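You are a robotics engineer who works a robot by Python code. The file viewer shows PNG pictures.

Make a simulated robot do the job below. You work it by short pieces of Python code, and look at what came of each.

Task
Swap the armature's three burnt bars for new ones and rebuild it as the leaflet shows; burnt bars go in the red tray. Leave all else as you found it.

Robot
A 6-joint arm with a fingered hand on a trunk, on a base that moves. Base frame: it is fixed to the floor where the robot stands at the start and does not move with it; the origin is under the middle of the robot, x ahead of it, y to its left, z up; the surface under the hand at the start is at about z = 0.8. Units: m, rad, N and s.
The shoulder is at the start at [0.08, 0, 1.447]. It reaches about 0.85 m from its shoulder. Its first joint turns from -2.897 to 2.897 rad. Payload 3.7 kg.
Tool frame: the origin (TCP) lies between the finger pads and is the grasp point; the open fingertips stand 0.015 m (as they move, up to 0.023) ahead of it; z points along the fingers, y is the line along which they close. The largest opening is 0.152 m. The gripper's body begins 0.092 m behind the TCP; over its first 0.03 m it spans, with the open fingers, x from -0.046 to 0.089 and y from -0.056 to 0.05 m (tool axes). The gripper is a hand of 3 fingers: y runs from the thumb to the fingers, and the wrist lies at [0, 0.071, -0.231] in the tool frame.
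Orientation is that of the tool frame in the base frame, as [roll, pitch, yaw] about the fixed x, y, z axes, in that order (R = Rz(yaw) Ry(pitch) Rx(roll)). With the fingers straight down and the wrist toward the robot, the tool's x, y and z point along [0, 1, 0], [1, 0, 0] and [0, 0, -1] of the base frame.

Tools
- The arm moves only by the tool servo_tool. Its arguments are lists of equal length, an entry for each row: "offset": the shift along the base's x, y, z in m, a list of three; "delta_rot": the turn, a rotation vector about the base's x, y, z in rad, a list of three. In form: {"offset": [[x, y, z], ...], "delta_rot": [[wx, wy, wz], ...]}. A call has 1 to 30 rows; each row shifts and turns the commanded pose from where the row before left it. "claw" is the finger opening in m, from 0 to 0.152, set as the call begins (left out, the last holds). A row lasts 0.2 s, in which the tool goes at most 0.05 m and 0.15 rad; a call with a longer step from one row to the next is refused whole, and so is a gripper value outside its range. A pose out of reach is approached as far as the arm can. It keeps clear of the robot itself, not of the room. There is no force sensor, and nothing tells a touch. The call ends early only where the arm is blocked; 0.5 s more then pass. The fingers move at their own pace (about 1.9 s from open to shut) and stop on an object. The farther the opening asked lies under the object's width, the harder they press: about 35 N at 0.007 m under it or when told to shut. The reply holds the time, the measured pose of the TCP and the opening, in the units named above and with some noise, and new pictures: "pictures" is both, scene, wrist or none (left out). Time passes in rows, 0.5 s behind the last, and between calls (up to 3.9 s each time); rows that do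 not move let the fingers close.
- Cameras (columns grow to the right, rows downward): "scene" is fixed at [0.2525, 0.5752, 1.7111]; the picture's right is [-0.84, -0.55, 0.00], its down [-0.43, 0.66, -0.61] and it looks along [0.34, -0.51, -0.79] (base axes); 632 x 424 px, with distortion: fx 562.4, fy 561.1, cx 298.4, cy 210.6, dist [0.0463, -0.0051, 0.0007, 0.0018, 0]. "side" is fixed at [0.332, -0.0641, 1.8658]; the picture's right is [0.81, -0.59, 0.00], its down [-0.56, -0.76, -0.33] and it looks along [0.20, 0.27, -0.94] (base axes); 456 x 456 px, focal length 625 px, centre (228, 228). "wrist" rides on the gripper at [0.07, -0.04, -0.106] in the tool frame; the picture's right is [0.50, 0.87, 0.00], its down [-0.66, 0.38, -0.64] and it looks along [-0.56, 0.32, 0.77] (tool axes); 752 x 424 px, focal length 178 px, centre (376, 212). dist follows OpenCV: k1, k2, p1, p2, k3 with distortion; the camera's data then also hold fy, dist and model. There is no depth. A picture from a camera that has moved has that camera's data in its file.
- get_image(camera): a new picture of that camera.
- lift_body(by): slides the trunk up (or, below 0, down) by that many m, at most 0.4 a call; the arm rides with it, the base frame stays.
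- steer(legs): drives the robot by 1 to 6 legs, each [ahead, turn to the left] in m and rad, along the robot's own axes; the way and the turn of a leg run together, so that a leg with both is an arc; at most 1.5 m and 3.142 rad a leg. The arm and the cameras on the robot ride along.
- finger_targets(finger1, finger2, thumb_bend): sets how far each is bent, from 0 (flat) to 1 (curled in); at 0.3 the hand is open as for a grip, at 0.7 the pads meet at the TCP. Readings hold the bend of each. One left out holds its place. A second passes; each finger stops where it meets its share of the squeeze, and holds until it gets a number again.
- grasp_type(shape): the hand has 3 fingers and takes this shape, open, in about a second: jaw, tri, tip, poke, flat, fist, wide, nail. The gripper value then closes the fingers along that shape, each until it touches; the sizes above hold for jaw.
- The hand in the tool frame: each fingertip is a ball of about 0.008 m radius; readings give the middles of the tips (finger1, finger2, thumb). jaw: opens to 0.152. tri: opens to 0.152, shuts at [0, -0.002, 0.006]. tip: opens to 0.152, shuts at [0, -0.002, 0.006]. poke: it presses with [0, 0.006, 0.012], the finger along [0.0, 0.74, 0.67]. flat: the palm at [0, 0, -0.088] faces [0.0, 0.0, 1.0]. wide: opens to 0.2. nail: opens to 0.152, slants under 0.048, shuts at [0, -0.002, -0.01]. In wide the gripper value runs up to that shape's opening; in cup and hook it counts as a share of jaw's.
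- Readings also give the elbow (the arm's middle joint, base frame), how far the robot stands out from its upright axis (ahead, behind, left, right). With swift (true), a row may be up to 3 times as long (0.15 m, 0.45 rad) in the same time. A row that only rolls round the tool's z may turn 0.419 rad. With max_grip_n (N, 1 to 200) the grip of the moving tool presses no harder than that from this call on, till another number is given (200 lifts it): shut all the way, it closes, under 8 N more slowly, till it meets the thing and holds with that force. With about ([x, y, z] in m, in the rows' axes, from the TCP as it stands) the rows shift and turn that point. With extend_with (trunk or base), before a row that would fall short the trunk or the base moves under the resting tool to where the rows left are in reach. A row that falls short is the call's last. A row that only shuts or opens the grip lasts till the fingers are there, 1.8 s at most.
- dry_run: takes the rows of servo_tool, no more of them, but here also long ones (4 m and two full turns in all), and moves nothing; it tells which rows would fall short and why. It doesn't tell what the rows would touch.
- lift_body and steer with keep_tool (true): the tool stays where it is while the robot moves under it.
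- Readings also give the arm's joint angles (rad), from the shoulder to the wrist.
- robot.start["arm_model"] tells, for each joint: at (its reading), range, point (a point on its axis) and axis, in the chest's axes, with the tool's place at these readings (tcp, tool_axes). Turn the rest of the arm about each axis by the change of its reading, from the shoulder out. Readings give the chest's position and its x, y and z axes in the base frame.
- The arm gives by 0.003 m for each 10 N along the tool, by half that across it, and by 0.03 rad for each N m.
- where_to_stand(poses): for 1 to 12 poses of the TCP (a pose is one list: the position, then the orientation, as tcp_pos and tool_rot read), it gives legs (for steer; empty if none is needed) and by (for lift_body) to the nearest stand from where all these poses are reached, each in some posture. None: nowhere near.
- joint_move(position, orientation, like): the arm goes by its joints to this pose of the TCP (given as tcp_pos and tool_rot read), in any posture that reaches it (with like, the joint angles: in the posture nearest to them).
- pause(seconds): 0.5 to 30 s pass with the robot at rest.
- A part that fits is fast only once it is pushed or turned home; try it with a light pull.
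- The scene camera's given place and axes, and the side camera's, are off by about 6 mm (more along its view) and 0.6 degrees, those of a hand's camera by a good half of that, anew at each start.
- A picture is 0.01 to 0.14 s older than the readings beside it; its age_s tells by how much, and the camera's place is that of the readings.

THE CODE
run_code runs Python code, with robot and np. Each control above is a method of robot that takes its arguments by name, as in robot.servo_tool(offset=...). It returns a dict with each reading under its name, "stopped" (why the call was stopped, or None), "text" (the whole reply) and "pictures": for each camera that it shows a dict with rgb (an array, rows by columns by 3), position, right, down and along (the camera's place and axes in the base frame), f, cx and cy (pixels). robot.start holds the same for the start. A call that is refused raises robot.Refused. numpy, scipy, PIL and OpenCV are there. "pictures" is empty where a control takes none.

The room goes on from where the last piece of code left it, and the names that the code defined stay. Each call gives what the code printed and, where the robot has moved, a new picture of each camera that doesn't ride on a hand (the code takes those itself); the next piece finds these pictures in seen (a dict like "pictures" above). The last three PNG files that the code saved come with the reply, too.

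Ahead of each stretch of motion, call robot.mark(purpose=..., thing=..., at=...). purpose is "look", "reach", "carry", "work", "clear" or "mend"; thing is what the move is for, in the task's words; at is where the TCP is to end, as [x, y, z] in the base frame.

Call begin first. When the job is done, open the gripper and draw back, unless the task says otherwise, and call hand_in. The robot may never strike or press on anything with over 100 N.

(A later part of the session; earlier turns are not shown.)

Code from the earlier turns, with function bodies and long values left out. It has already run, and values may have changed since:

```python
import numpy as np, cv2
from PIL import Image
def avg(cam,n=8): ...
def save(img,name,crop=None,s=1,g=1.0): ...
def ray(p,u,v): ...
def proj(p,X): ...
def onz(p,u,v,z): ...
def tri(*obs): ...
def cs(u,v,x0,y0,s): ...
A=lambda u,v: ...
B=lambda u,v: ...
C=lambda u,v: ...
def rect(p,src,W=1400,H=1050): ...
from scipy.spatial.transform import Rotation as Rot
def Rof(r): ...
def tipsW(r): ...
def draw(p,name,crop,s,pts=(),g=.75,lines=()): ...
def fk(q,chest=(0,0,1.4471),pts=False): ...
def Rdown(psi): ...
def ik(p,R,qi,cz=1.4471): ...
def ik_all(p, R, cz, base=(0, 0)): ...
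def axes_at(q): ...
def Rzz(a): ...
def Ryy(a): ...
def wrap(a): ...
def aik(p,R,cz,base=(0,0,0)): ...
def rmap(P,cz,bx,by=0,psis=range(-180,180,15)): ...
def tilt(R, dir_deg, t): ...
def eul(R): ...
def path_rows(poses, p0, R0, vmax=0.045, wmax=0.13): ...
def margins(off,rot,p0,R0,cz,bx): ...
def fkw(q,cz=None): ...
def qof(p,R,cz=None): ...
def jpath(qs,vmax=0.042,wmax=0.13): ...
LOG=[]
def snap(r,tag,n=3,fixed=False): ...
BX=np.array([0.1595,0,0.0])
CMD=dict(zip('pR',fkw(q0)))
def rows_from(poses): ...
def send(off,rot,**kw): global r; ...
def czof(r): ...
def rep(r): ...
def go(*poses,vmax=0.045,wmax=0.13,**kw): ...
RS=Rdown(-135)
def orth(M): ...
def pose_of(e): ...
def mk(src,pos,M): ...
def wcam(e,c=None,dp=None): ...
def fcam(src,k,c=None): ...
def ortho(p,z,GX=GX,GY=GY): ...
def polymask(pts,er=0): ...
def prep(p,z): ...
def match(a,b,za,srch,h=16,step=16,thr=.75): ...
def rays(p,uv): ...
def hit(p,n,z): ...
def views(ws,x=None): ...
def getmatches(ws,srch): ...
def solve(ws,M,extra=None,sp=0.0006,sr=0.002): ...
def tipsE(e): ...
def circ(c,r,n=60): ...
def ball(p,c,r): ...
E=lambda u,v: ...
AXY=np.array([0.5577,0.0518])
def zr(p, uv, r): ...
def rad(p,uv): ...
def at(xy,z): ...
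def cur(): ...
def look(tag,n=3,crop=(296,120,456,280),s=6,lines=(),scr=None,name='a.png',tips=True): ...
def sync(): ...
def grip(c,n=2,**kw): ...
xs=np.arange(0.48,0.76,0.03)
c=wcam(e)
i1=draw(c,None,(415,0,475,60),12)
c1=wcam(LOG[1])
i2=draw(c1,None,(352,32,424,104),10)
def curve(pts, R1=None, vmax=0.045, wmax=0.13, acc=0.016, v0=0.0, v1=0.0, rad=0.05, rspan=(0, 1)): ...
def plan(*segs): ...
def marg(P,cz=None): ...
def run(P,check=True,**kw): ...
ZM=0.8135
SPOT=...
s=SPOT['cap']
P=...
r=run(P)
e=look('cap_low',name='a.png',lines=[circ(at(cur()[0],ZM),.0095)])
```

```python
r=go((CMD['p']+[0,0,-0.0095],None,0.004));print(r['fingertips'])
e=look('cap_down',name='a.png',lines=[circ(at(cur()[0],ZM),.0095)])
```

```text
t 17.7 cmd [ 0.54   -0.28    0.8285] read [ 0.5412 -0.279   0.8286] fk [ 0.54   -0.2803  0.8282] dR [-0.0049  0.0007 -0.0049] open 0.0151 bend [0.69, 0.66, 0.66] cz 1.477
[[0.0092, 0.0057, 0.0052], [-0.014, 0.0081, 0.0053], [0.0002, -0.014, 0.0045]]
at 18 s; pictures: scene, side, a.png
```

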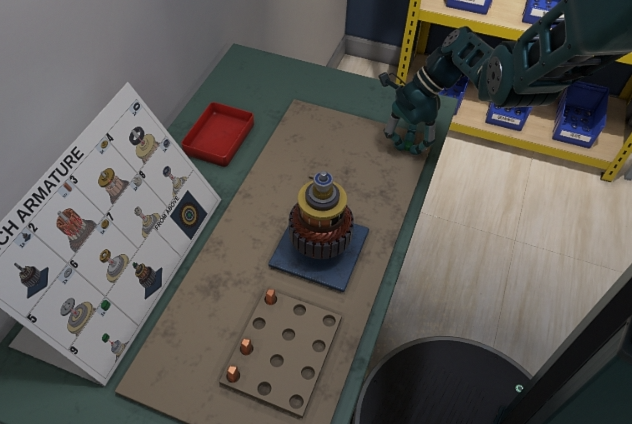

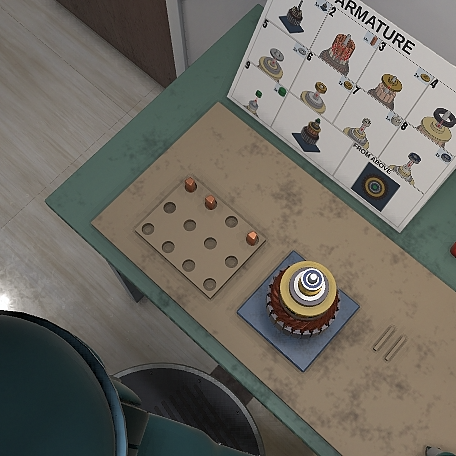

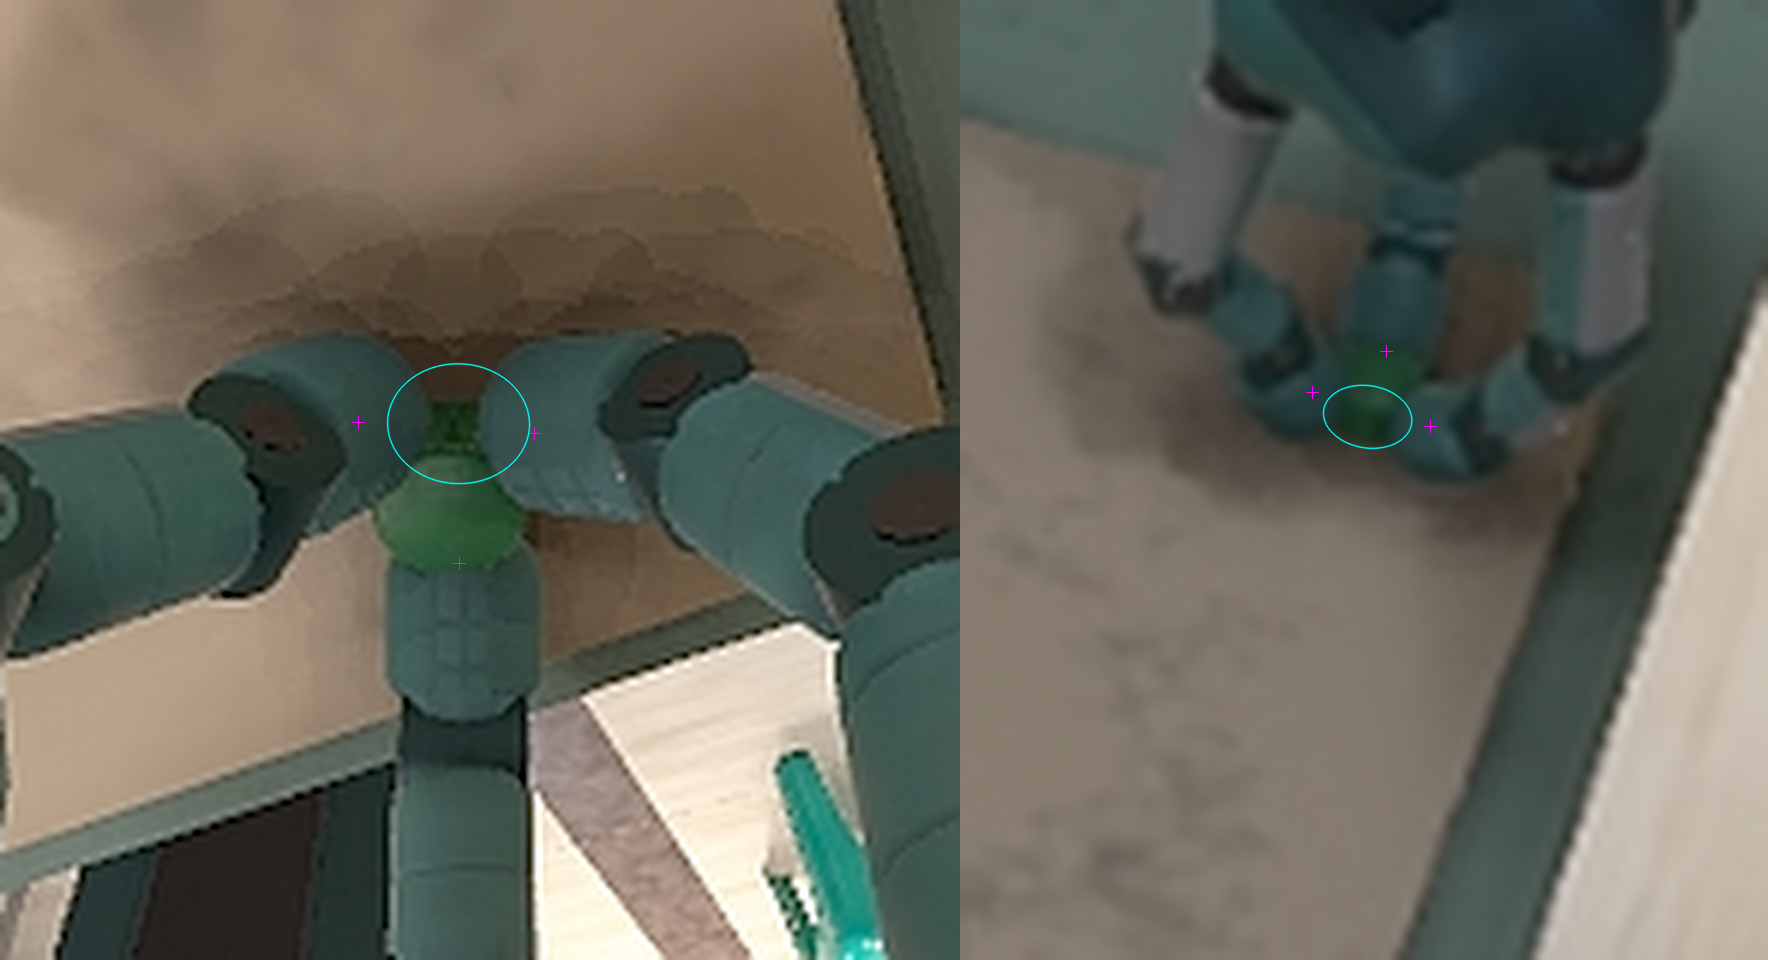

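```python
r=go((CMD['p']+[0,0,-0.002],None,0.002));print(r['fingertips'])
e=look('cap_down2',name='a.png',lines=[circ(at(cur()[0],ZM),.0095)])
```

```text
t 18.4 cmd [ 0.54   -0.28    0.8265] read [ 0.5407 -0.2798  0.8275] fk [ 0.5398 -0.28    0.8258] dR [-0.0039  0.0015 -0.0046] open 0.0151 bend [0.69, 0.66, 0.66] cz 1.477
[[0.0092, 0.0057, 0.0052], [-0.014, 0.0081, 0.0053], [0.0002, -0.014, 0.0045]]
at 18 s; pictures: scene, side, a.png
```

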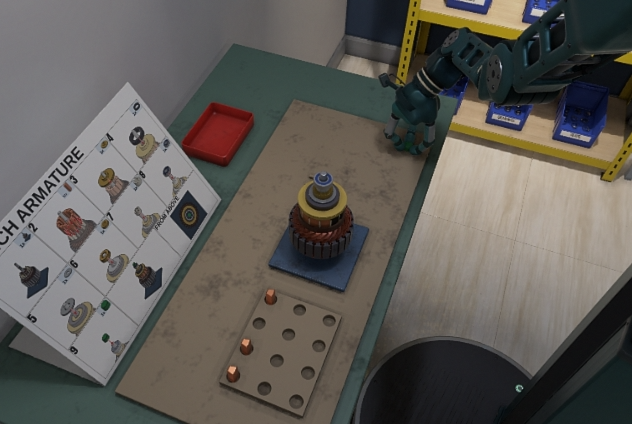

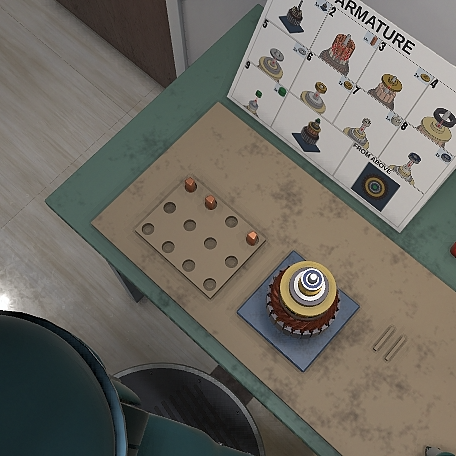

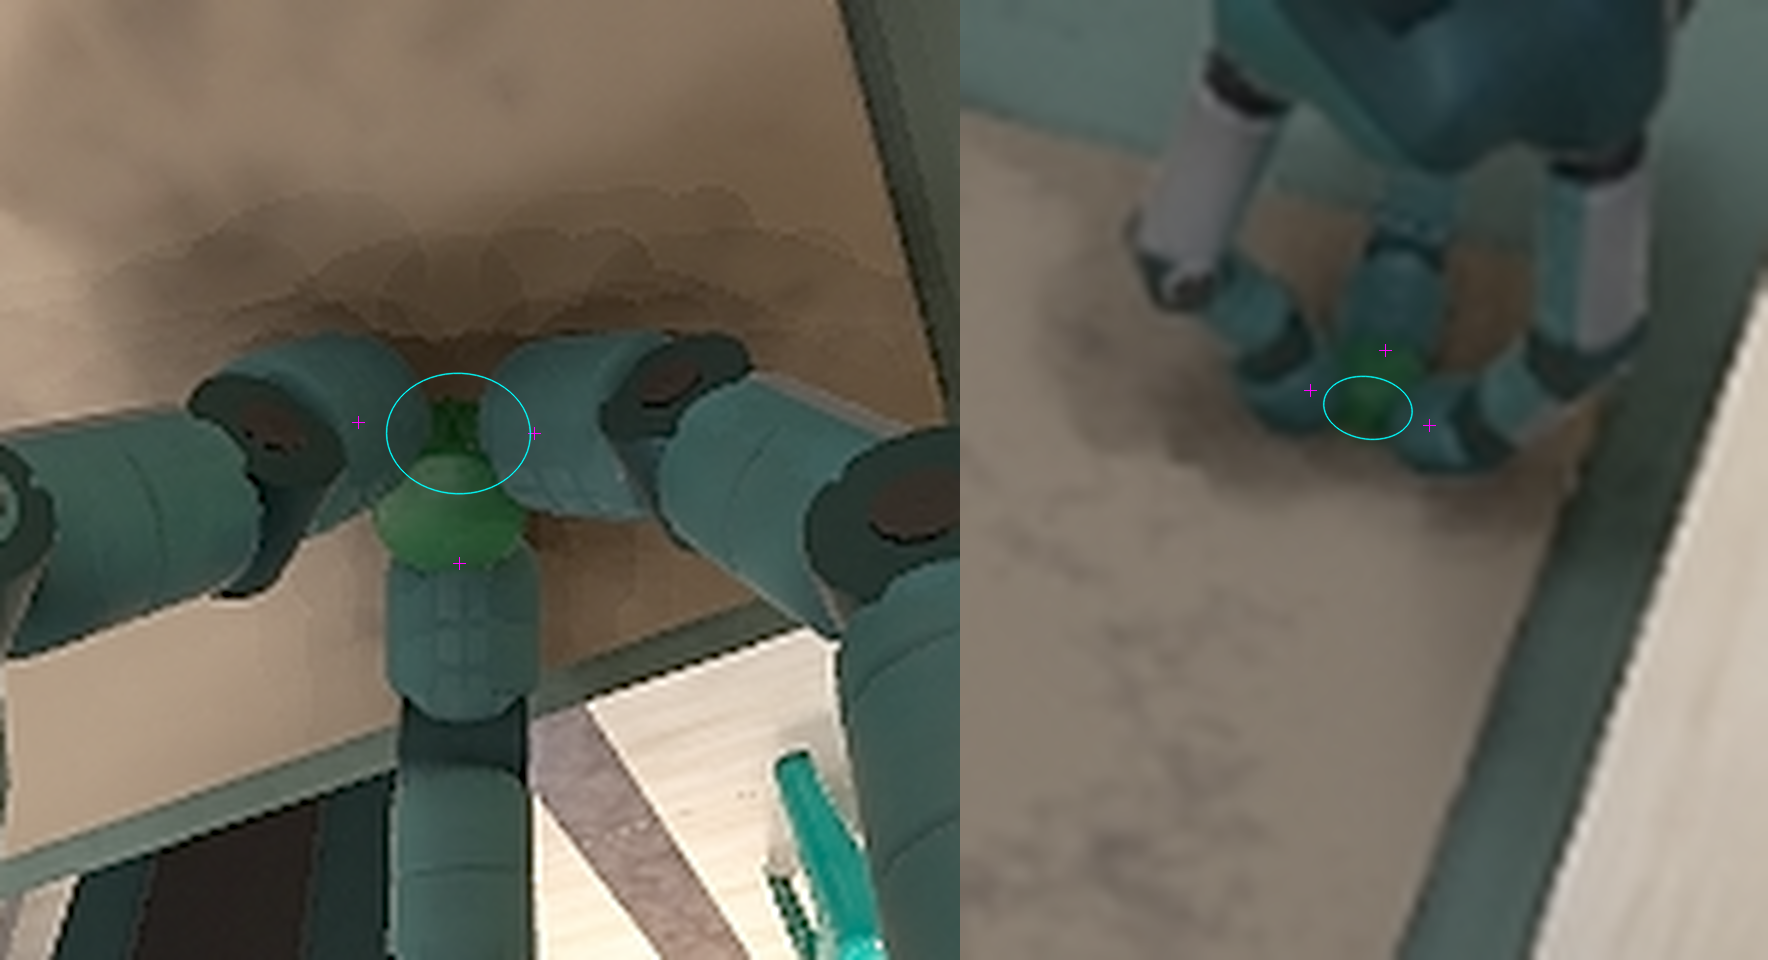

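```python
r=go((CMD['p']+[0,0,-0.003],None,0.002));print(r['fingertips'])
e=look('cap_down3',name='a.png',lines=[circ(at(cur()[0],ZM),.0095)])
```

```text
t 19.3 cmd [ 0.54   -0.28    0.8235] read [ 0.5407 -0.2799  0.8273] fk [ 0.5403 -0.2804  0.8251] dR [-0.0003 -0.0012 -0.003 ] open 0.0152 bend [0.69, 0.66, 0.66] cz 1.477
[[0.0092, 0.0057, 0.0052], [-0.014, 0.0081, 0.0053], [0.0002, -0.014, 0.0045]]
at 19 s; pictures: scene, side, a.png
```

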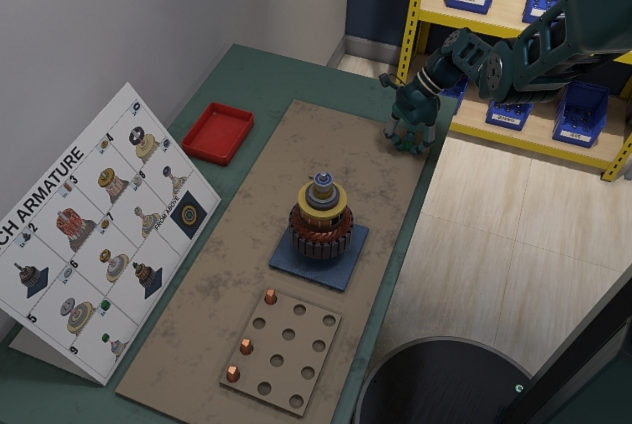

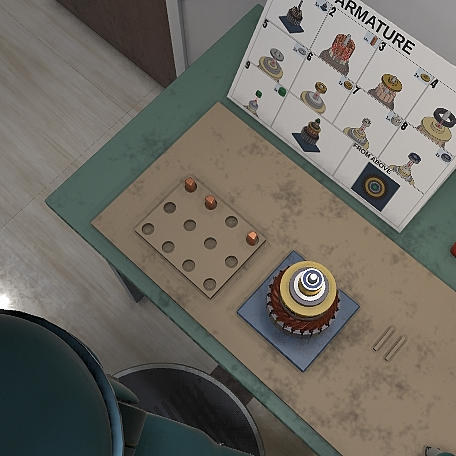

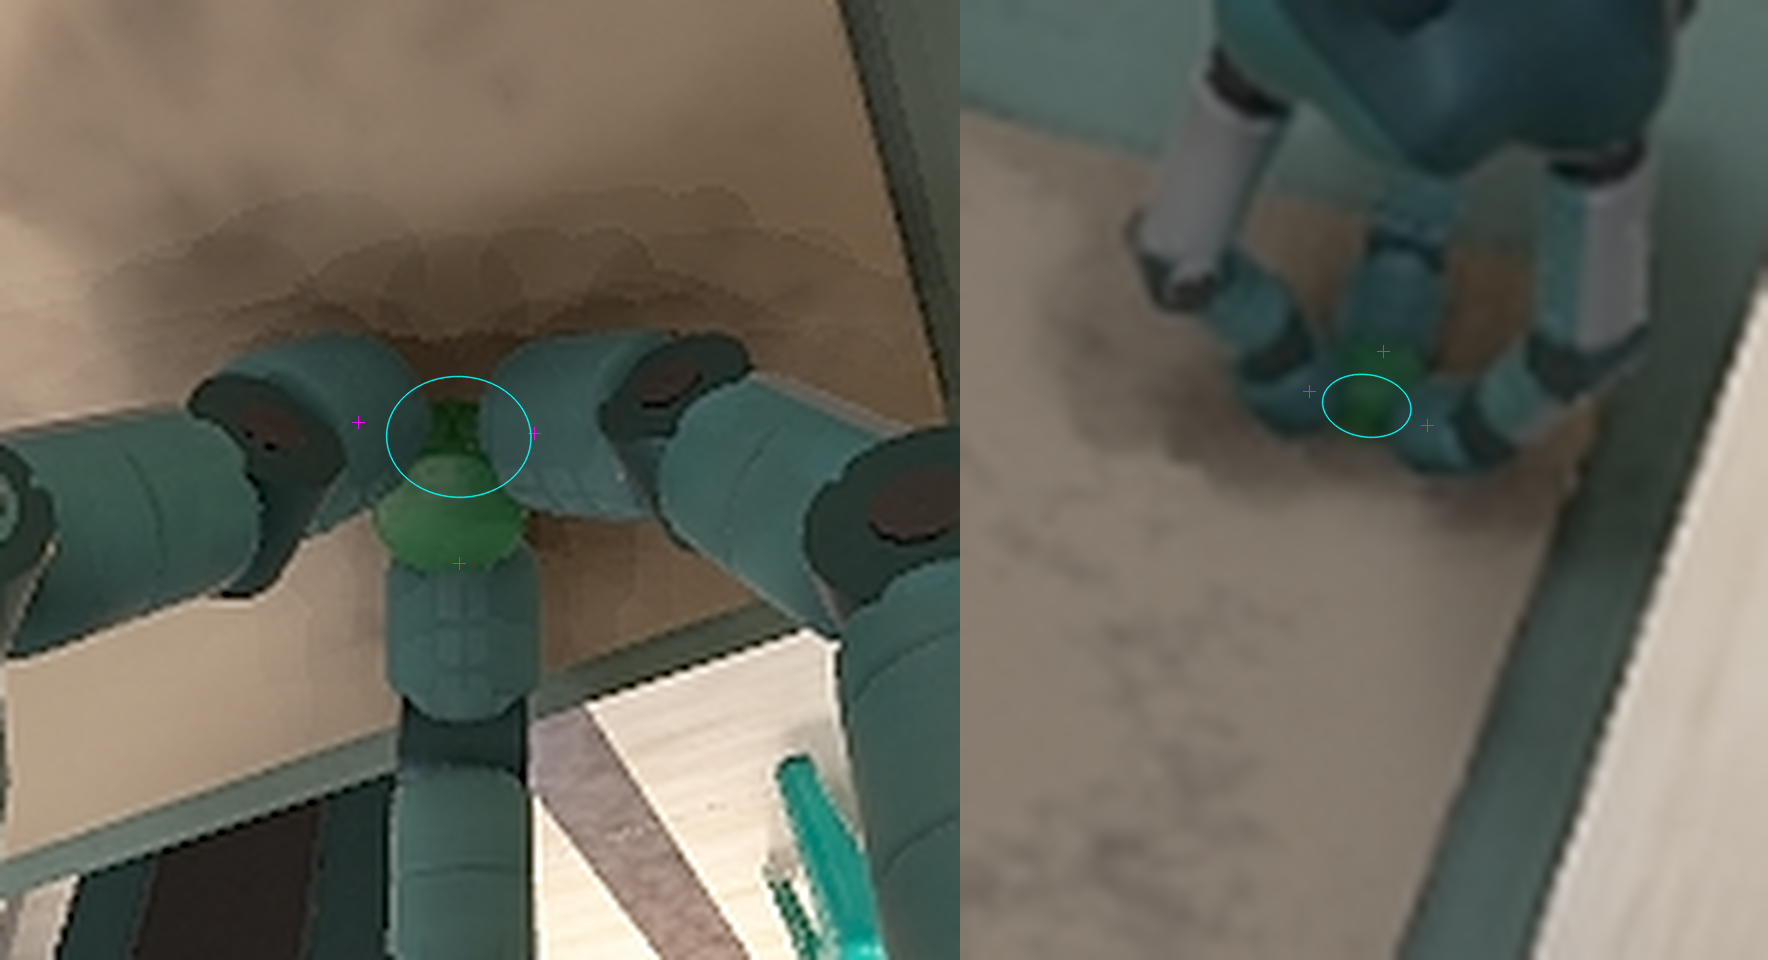

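```python
robot.mark(purpose='clear',thing='green cap',at=[0.54,-0.28,0.85])
r=send([[0,0,0.003],[0,0,0]],[[0,0,0]]*2,claw=0.04)
e=look('cap_rel',name='a.png',lines=[circ(at(cur()[0],ZM),.0095),circ(at(cur()[0],ZM+.013),.0095)])
robot.mark(purpose='reach',thing='bearing',at=[0.5577,0.0518,1.0195])
s=SPOT['cap']
P=plan(dict(pts=[at(s,0.90),(0.55,-0.07,1.055),at(AXY,1.07),at(AXY,1.045)],v1=.012),dict(pts=[at(AXY,1.0205)],vmax=.012,v0=.012))
r=run(P,claw=0.048)
e=look('bear_pre',name='b.png',lines=[circ(at(AXY,1.018),.0157),circ(at(AXY,1.009),.0157)])
```

```text
t 20.2 cmd [ 0.54   -0.28    0.8265] read [ 0.5404 -0.2802  0.8276] fk [ 0.5392 -0.279   0.8255] dR [-0.0008  0.0032 -0.0034] open 0.0257 bend [0.66, 0.64, 0.63] cz 1.477
t 23.9 cmd [0.5577 0.0518 1.0205] read [0.5572 0.0522 1.0206] fk [0.5568 0.0519 1.0196] dR [-0.003   0.0031 -0.0032] open 0.0475 bend [0.57, 0.57, 0.57] cz 1.477
at 24 s; pictures: scene, side, a.png, b.png
```

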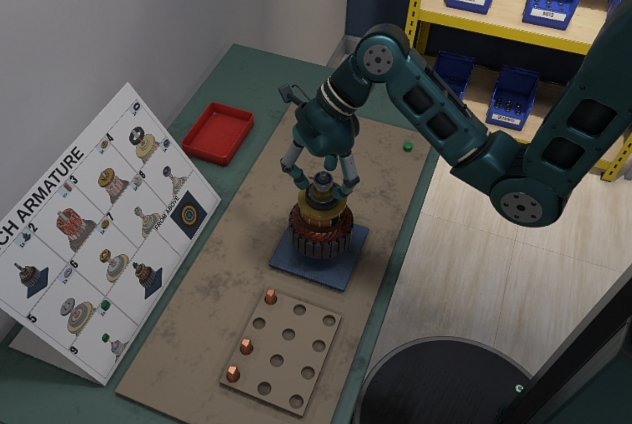

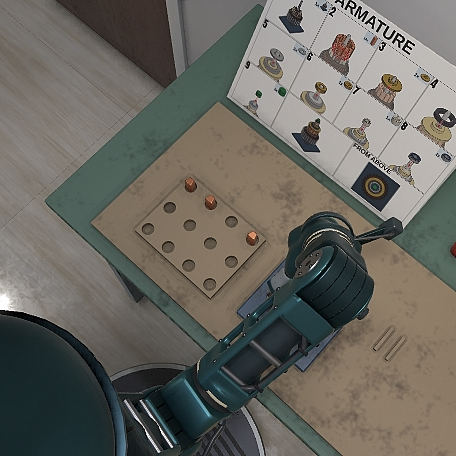

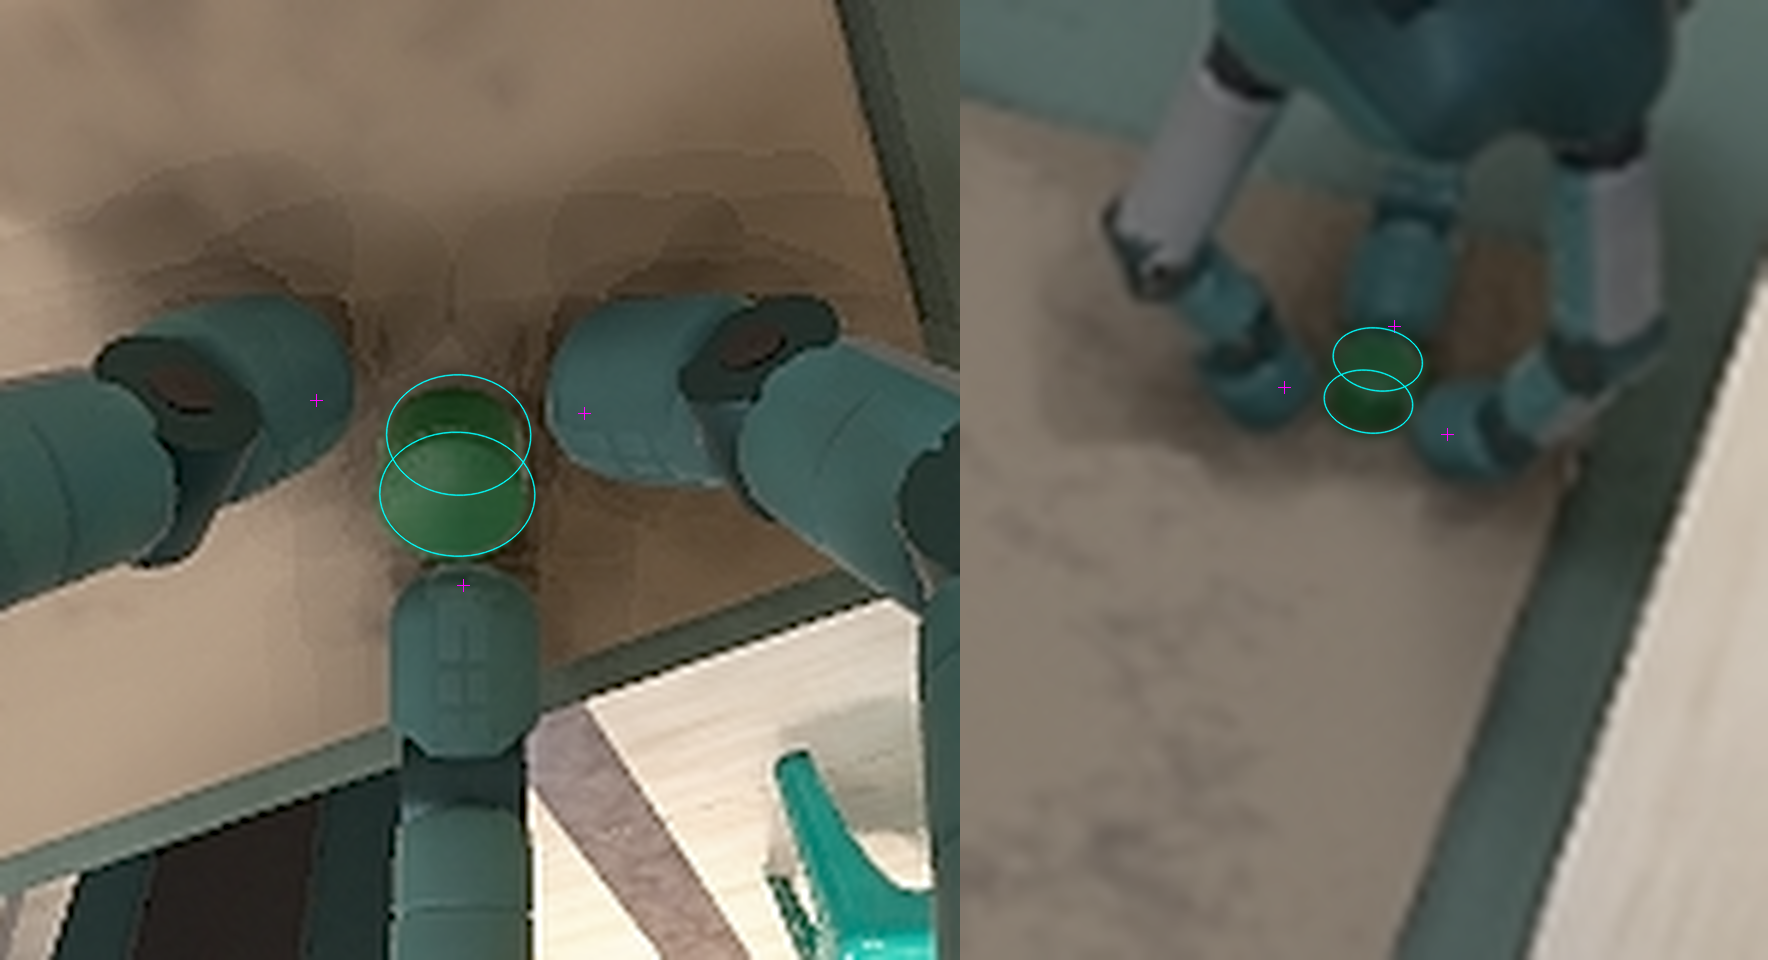

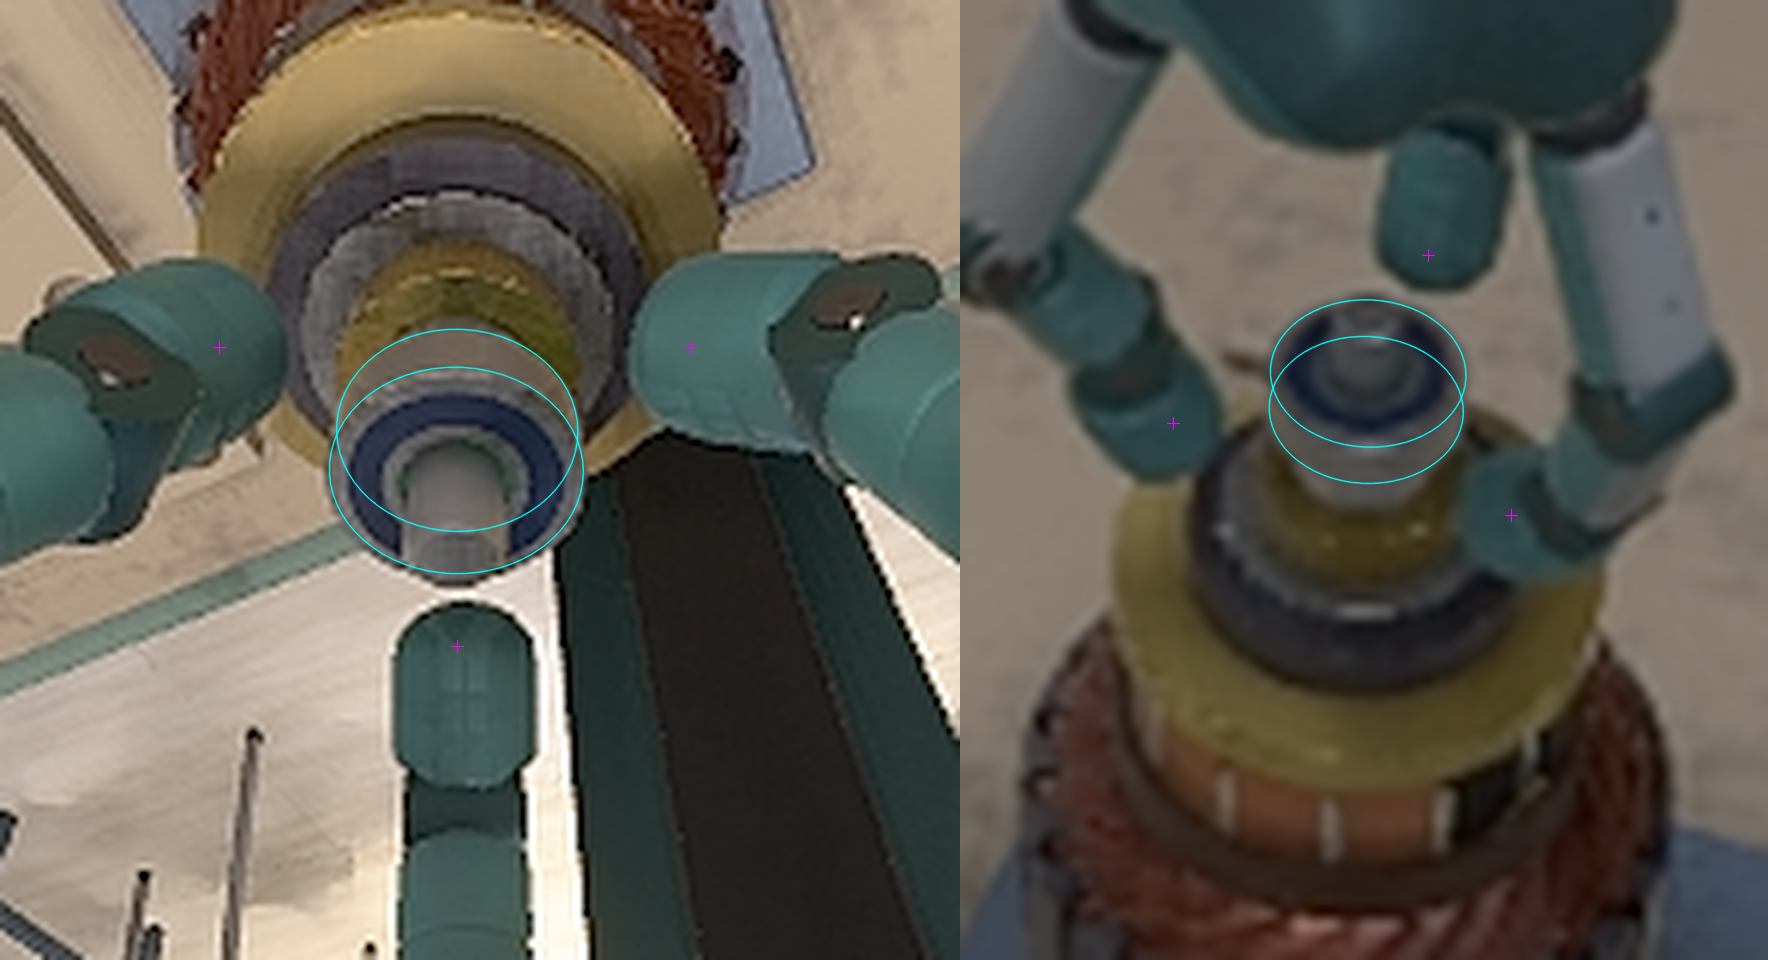

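```python
r=grip(0.0,1,max_grip_n=20);print(r['fingertips'])
e=look('bear_grip',name='a.png',lines=[circ(at(AXY,1.018),.0157)])
robot.mark(purpose='work',thing='bearing',at=[0.5577,0.0518,1.03])
r=go((CMD['p']+[0,0,0.009],None,0.003));print(r['fingertips'])
e=look('bear_pull',name='b.png',lines=[circ(at(AXY,0.9691),.042)])
```

```text
t 25.2 cmd [0.5577 0.0518 1.0205] read [0.5572 0.0523 1.0205] fk [0.5569 0.0518 1.0196] dR [-0.0035  0.0026 -0.0025] open 0.0264 bend [0.63, 0.64, 0.62] cz 1.477
[[0.018, 0.0111, 0.0052], [-0.0182, 0.0097, 0.0056], [-0.001, -0.0224, 0.0057]]
t 26.3 cmd [0.5577 0.0518 1.0295] read [0.5586 0.0528 1.0295] fk [0.5579 0.0524 1.0291] dR [ 0.0021 -0.0047 -0.0005] open 0.0271 bend [0.64, 0.64, 0.62] cz 1.477
[[0.0181, 0.0098, 0.0065], [-0.0168, 0.0097, 0.0058], [-0.001, -0.0224, 0.0057]]
at 26 s; pictures: scene, side, a.png, b.png
```

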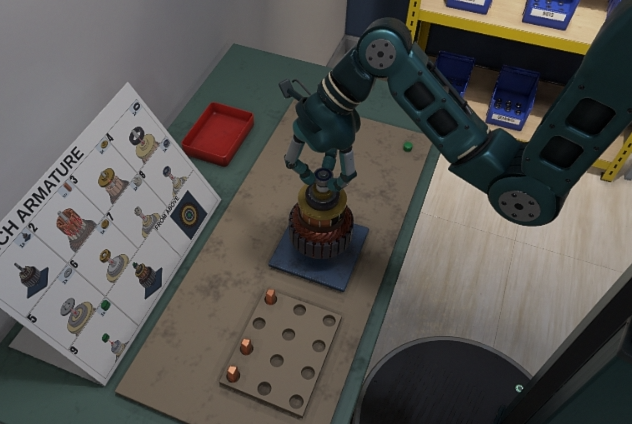

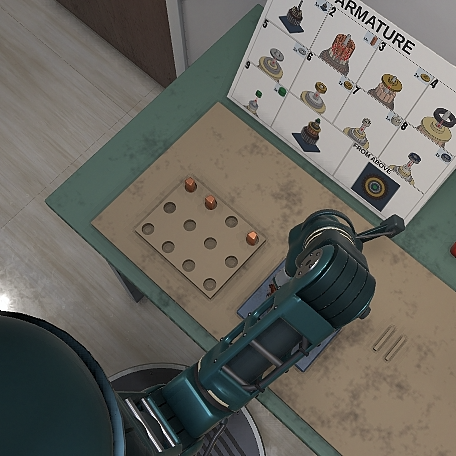

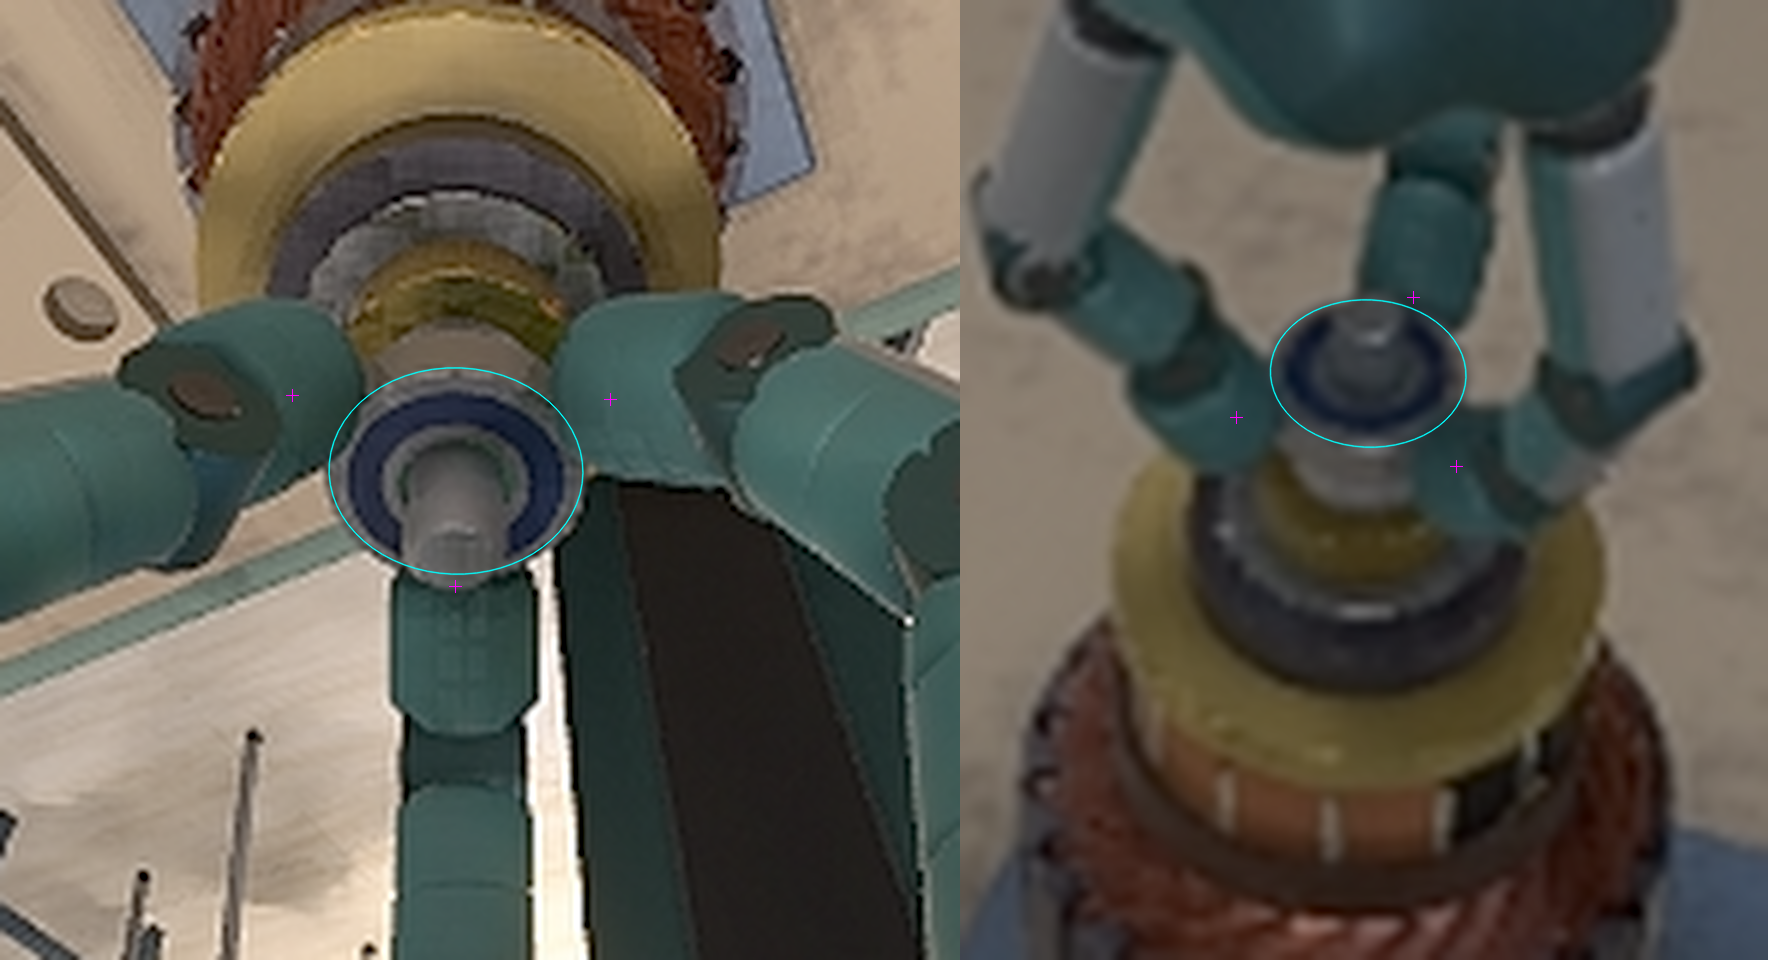

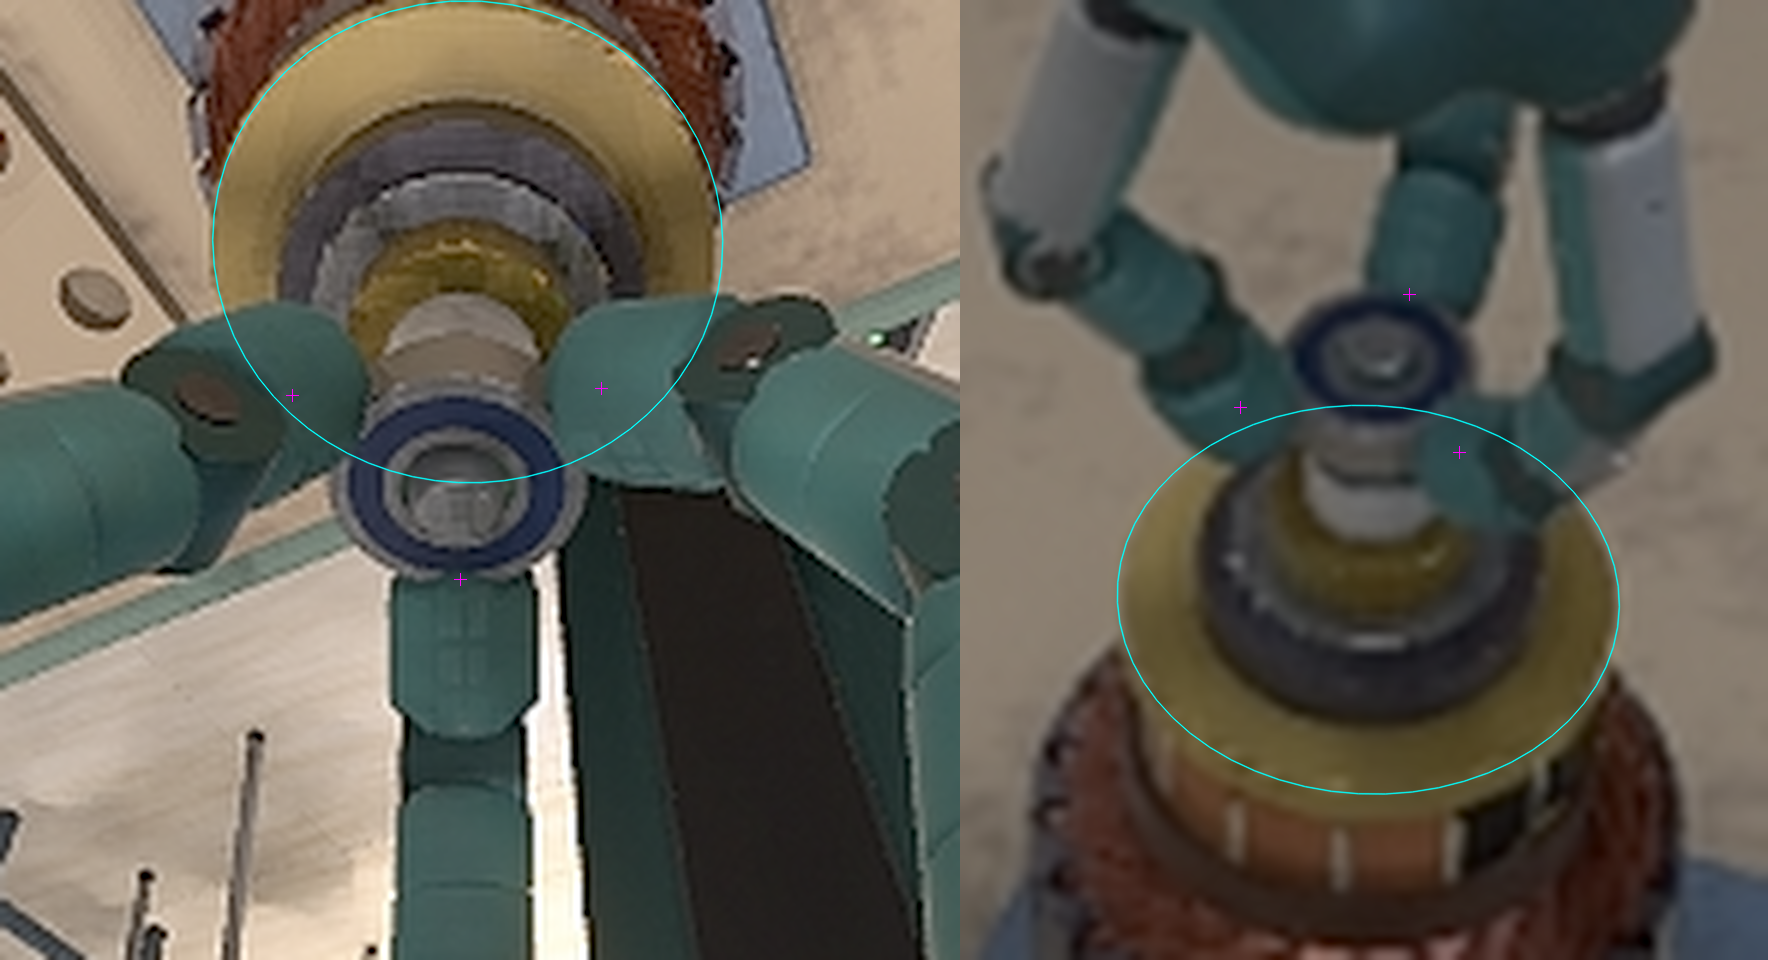

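```python
def to_spot(name,s,zrel,zclear=1.052,R=None):
    robot.mark(purpose='carry',thing=name,at=[float(s[0]),float(s[1]),zrel])
    P=plan(dict(pts=[at(CMD['p'],zclear)],vmax=.01,v1=.01),dict(pts=[at(CMD['p'],zclear+.012),(0.5*(AXY[0]+s[0]),-0.055,zclear),at(s,0.90),at(s,zrel+.012)],v0=.01,v1=.008,R1=R),dict(pts=[at(s,zrel)],vmax=.005,v0=.008))
    return run(P)
def release(name,c,n=2):
    robot.mark(purpose='clear',thing=name,at=[float(v) for v in CMD['p']+[0,0,.04]])
    return grip(c,n)
def to_shaft(name,z,c,R=None,purpose='reach',ztop=1.06):
    robot.mark(purpose=purpose,thing=name,at=[float(AXY[0]),float(AXY[1]),z]);s=CMD['p'].copy()
    P=plan(dict(pts=[at(s,0.90),(0.5*(AXY[0]+s[0]),-0.06,ztop-.005),at(AXY,ztop+.01),at(AXY,max(z+.015,1.03))],v1=.015,R1=R),dict(pts=[at(AXY,z)],vmax=.015,v0=.015))
    return run(P,claw=c)
r=to_spot('bearing',SPOT['bearing'],0.827);print(r['fingertips'])
r=release('bearing',0.048)
e=look('bear_rel',name='a.png',lines=[circ(at(cur()[0],ZM),.0157),circ(at(cur()[0],ZM+.01),.0157)])
r=to_shaft('white spacer',1.009,0.042)
e=look('sp_pre',name='b.png',lines=[circ(at(AXY,1.009),.011),circ(at(AXY,.9945),.011)])
```

```text
t 30.4 cmd [ 0.595 -0.247  0.827] read [ 0.5961 -0.2474  0.8288] fk [ 0.5942 -0.2481  0.8266] dR [ 0.0006 -0.0009 -0.0026] open 0.027 bend [0.64, 0.64, 0.62] cz 1.477
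[[0.0181, 0.0098, 0.0065], [-0.0163, 0.0102, 0.0051], [-0.001, -0.0224, 0.0057]]
t 31.9 cmd [ 0.595 -0.247  0.827] read [ 0.5962 -0.2475  0.8289] fk [ 0.595  -0.249   0.8272] dR [-0.0003 -0.0015 -0.0017] open 0.0472 bend [0.57, 0.58, 0.58] cz 1.477
t 35.1 cmd [0.5577 0.0518 1.009 ] read [0.5592 0.0506 1.0102] fk [0.5573 0.0508 1.0075] dR [ 0.001   0.0008 -0.0015] open 0.0425 bend [0.59, 0.59, 0.59] cz 1.477
at 35 s; pictures: scene, side, a.png, b.png
```

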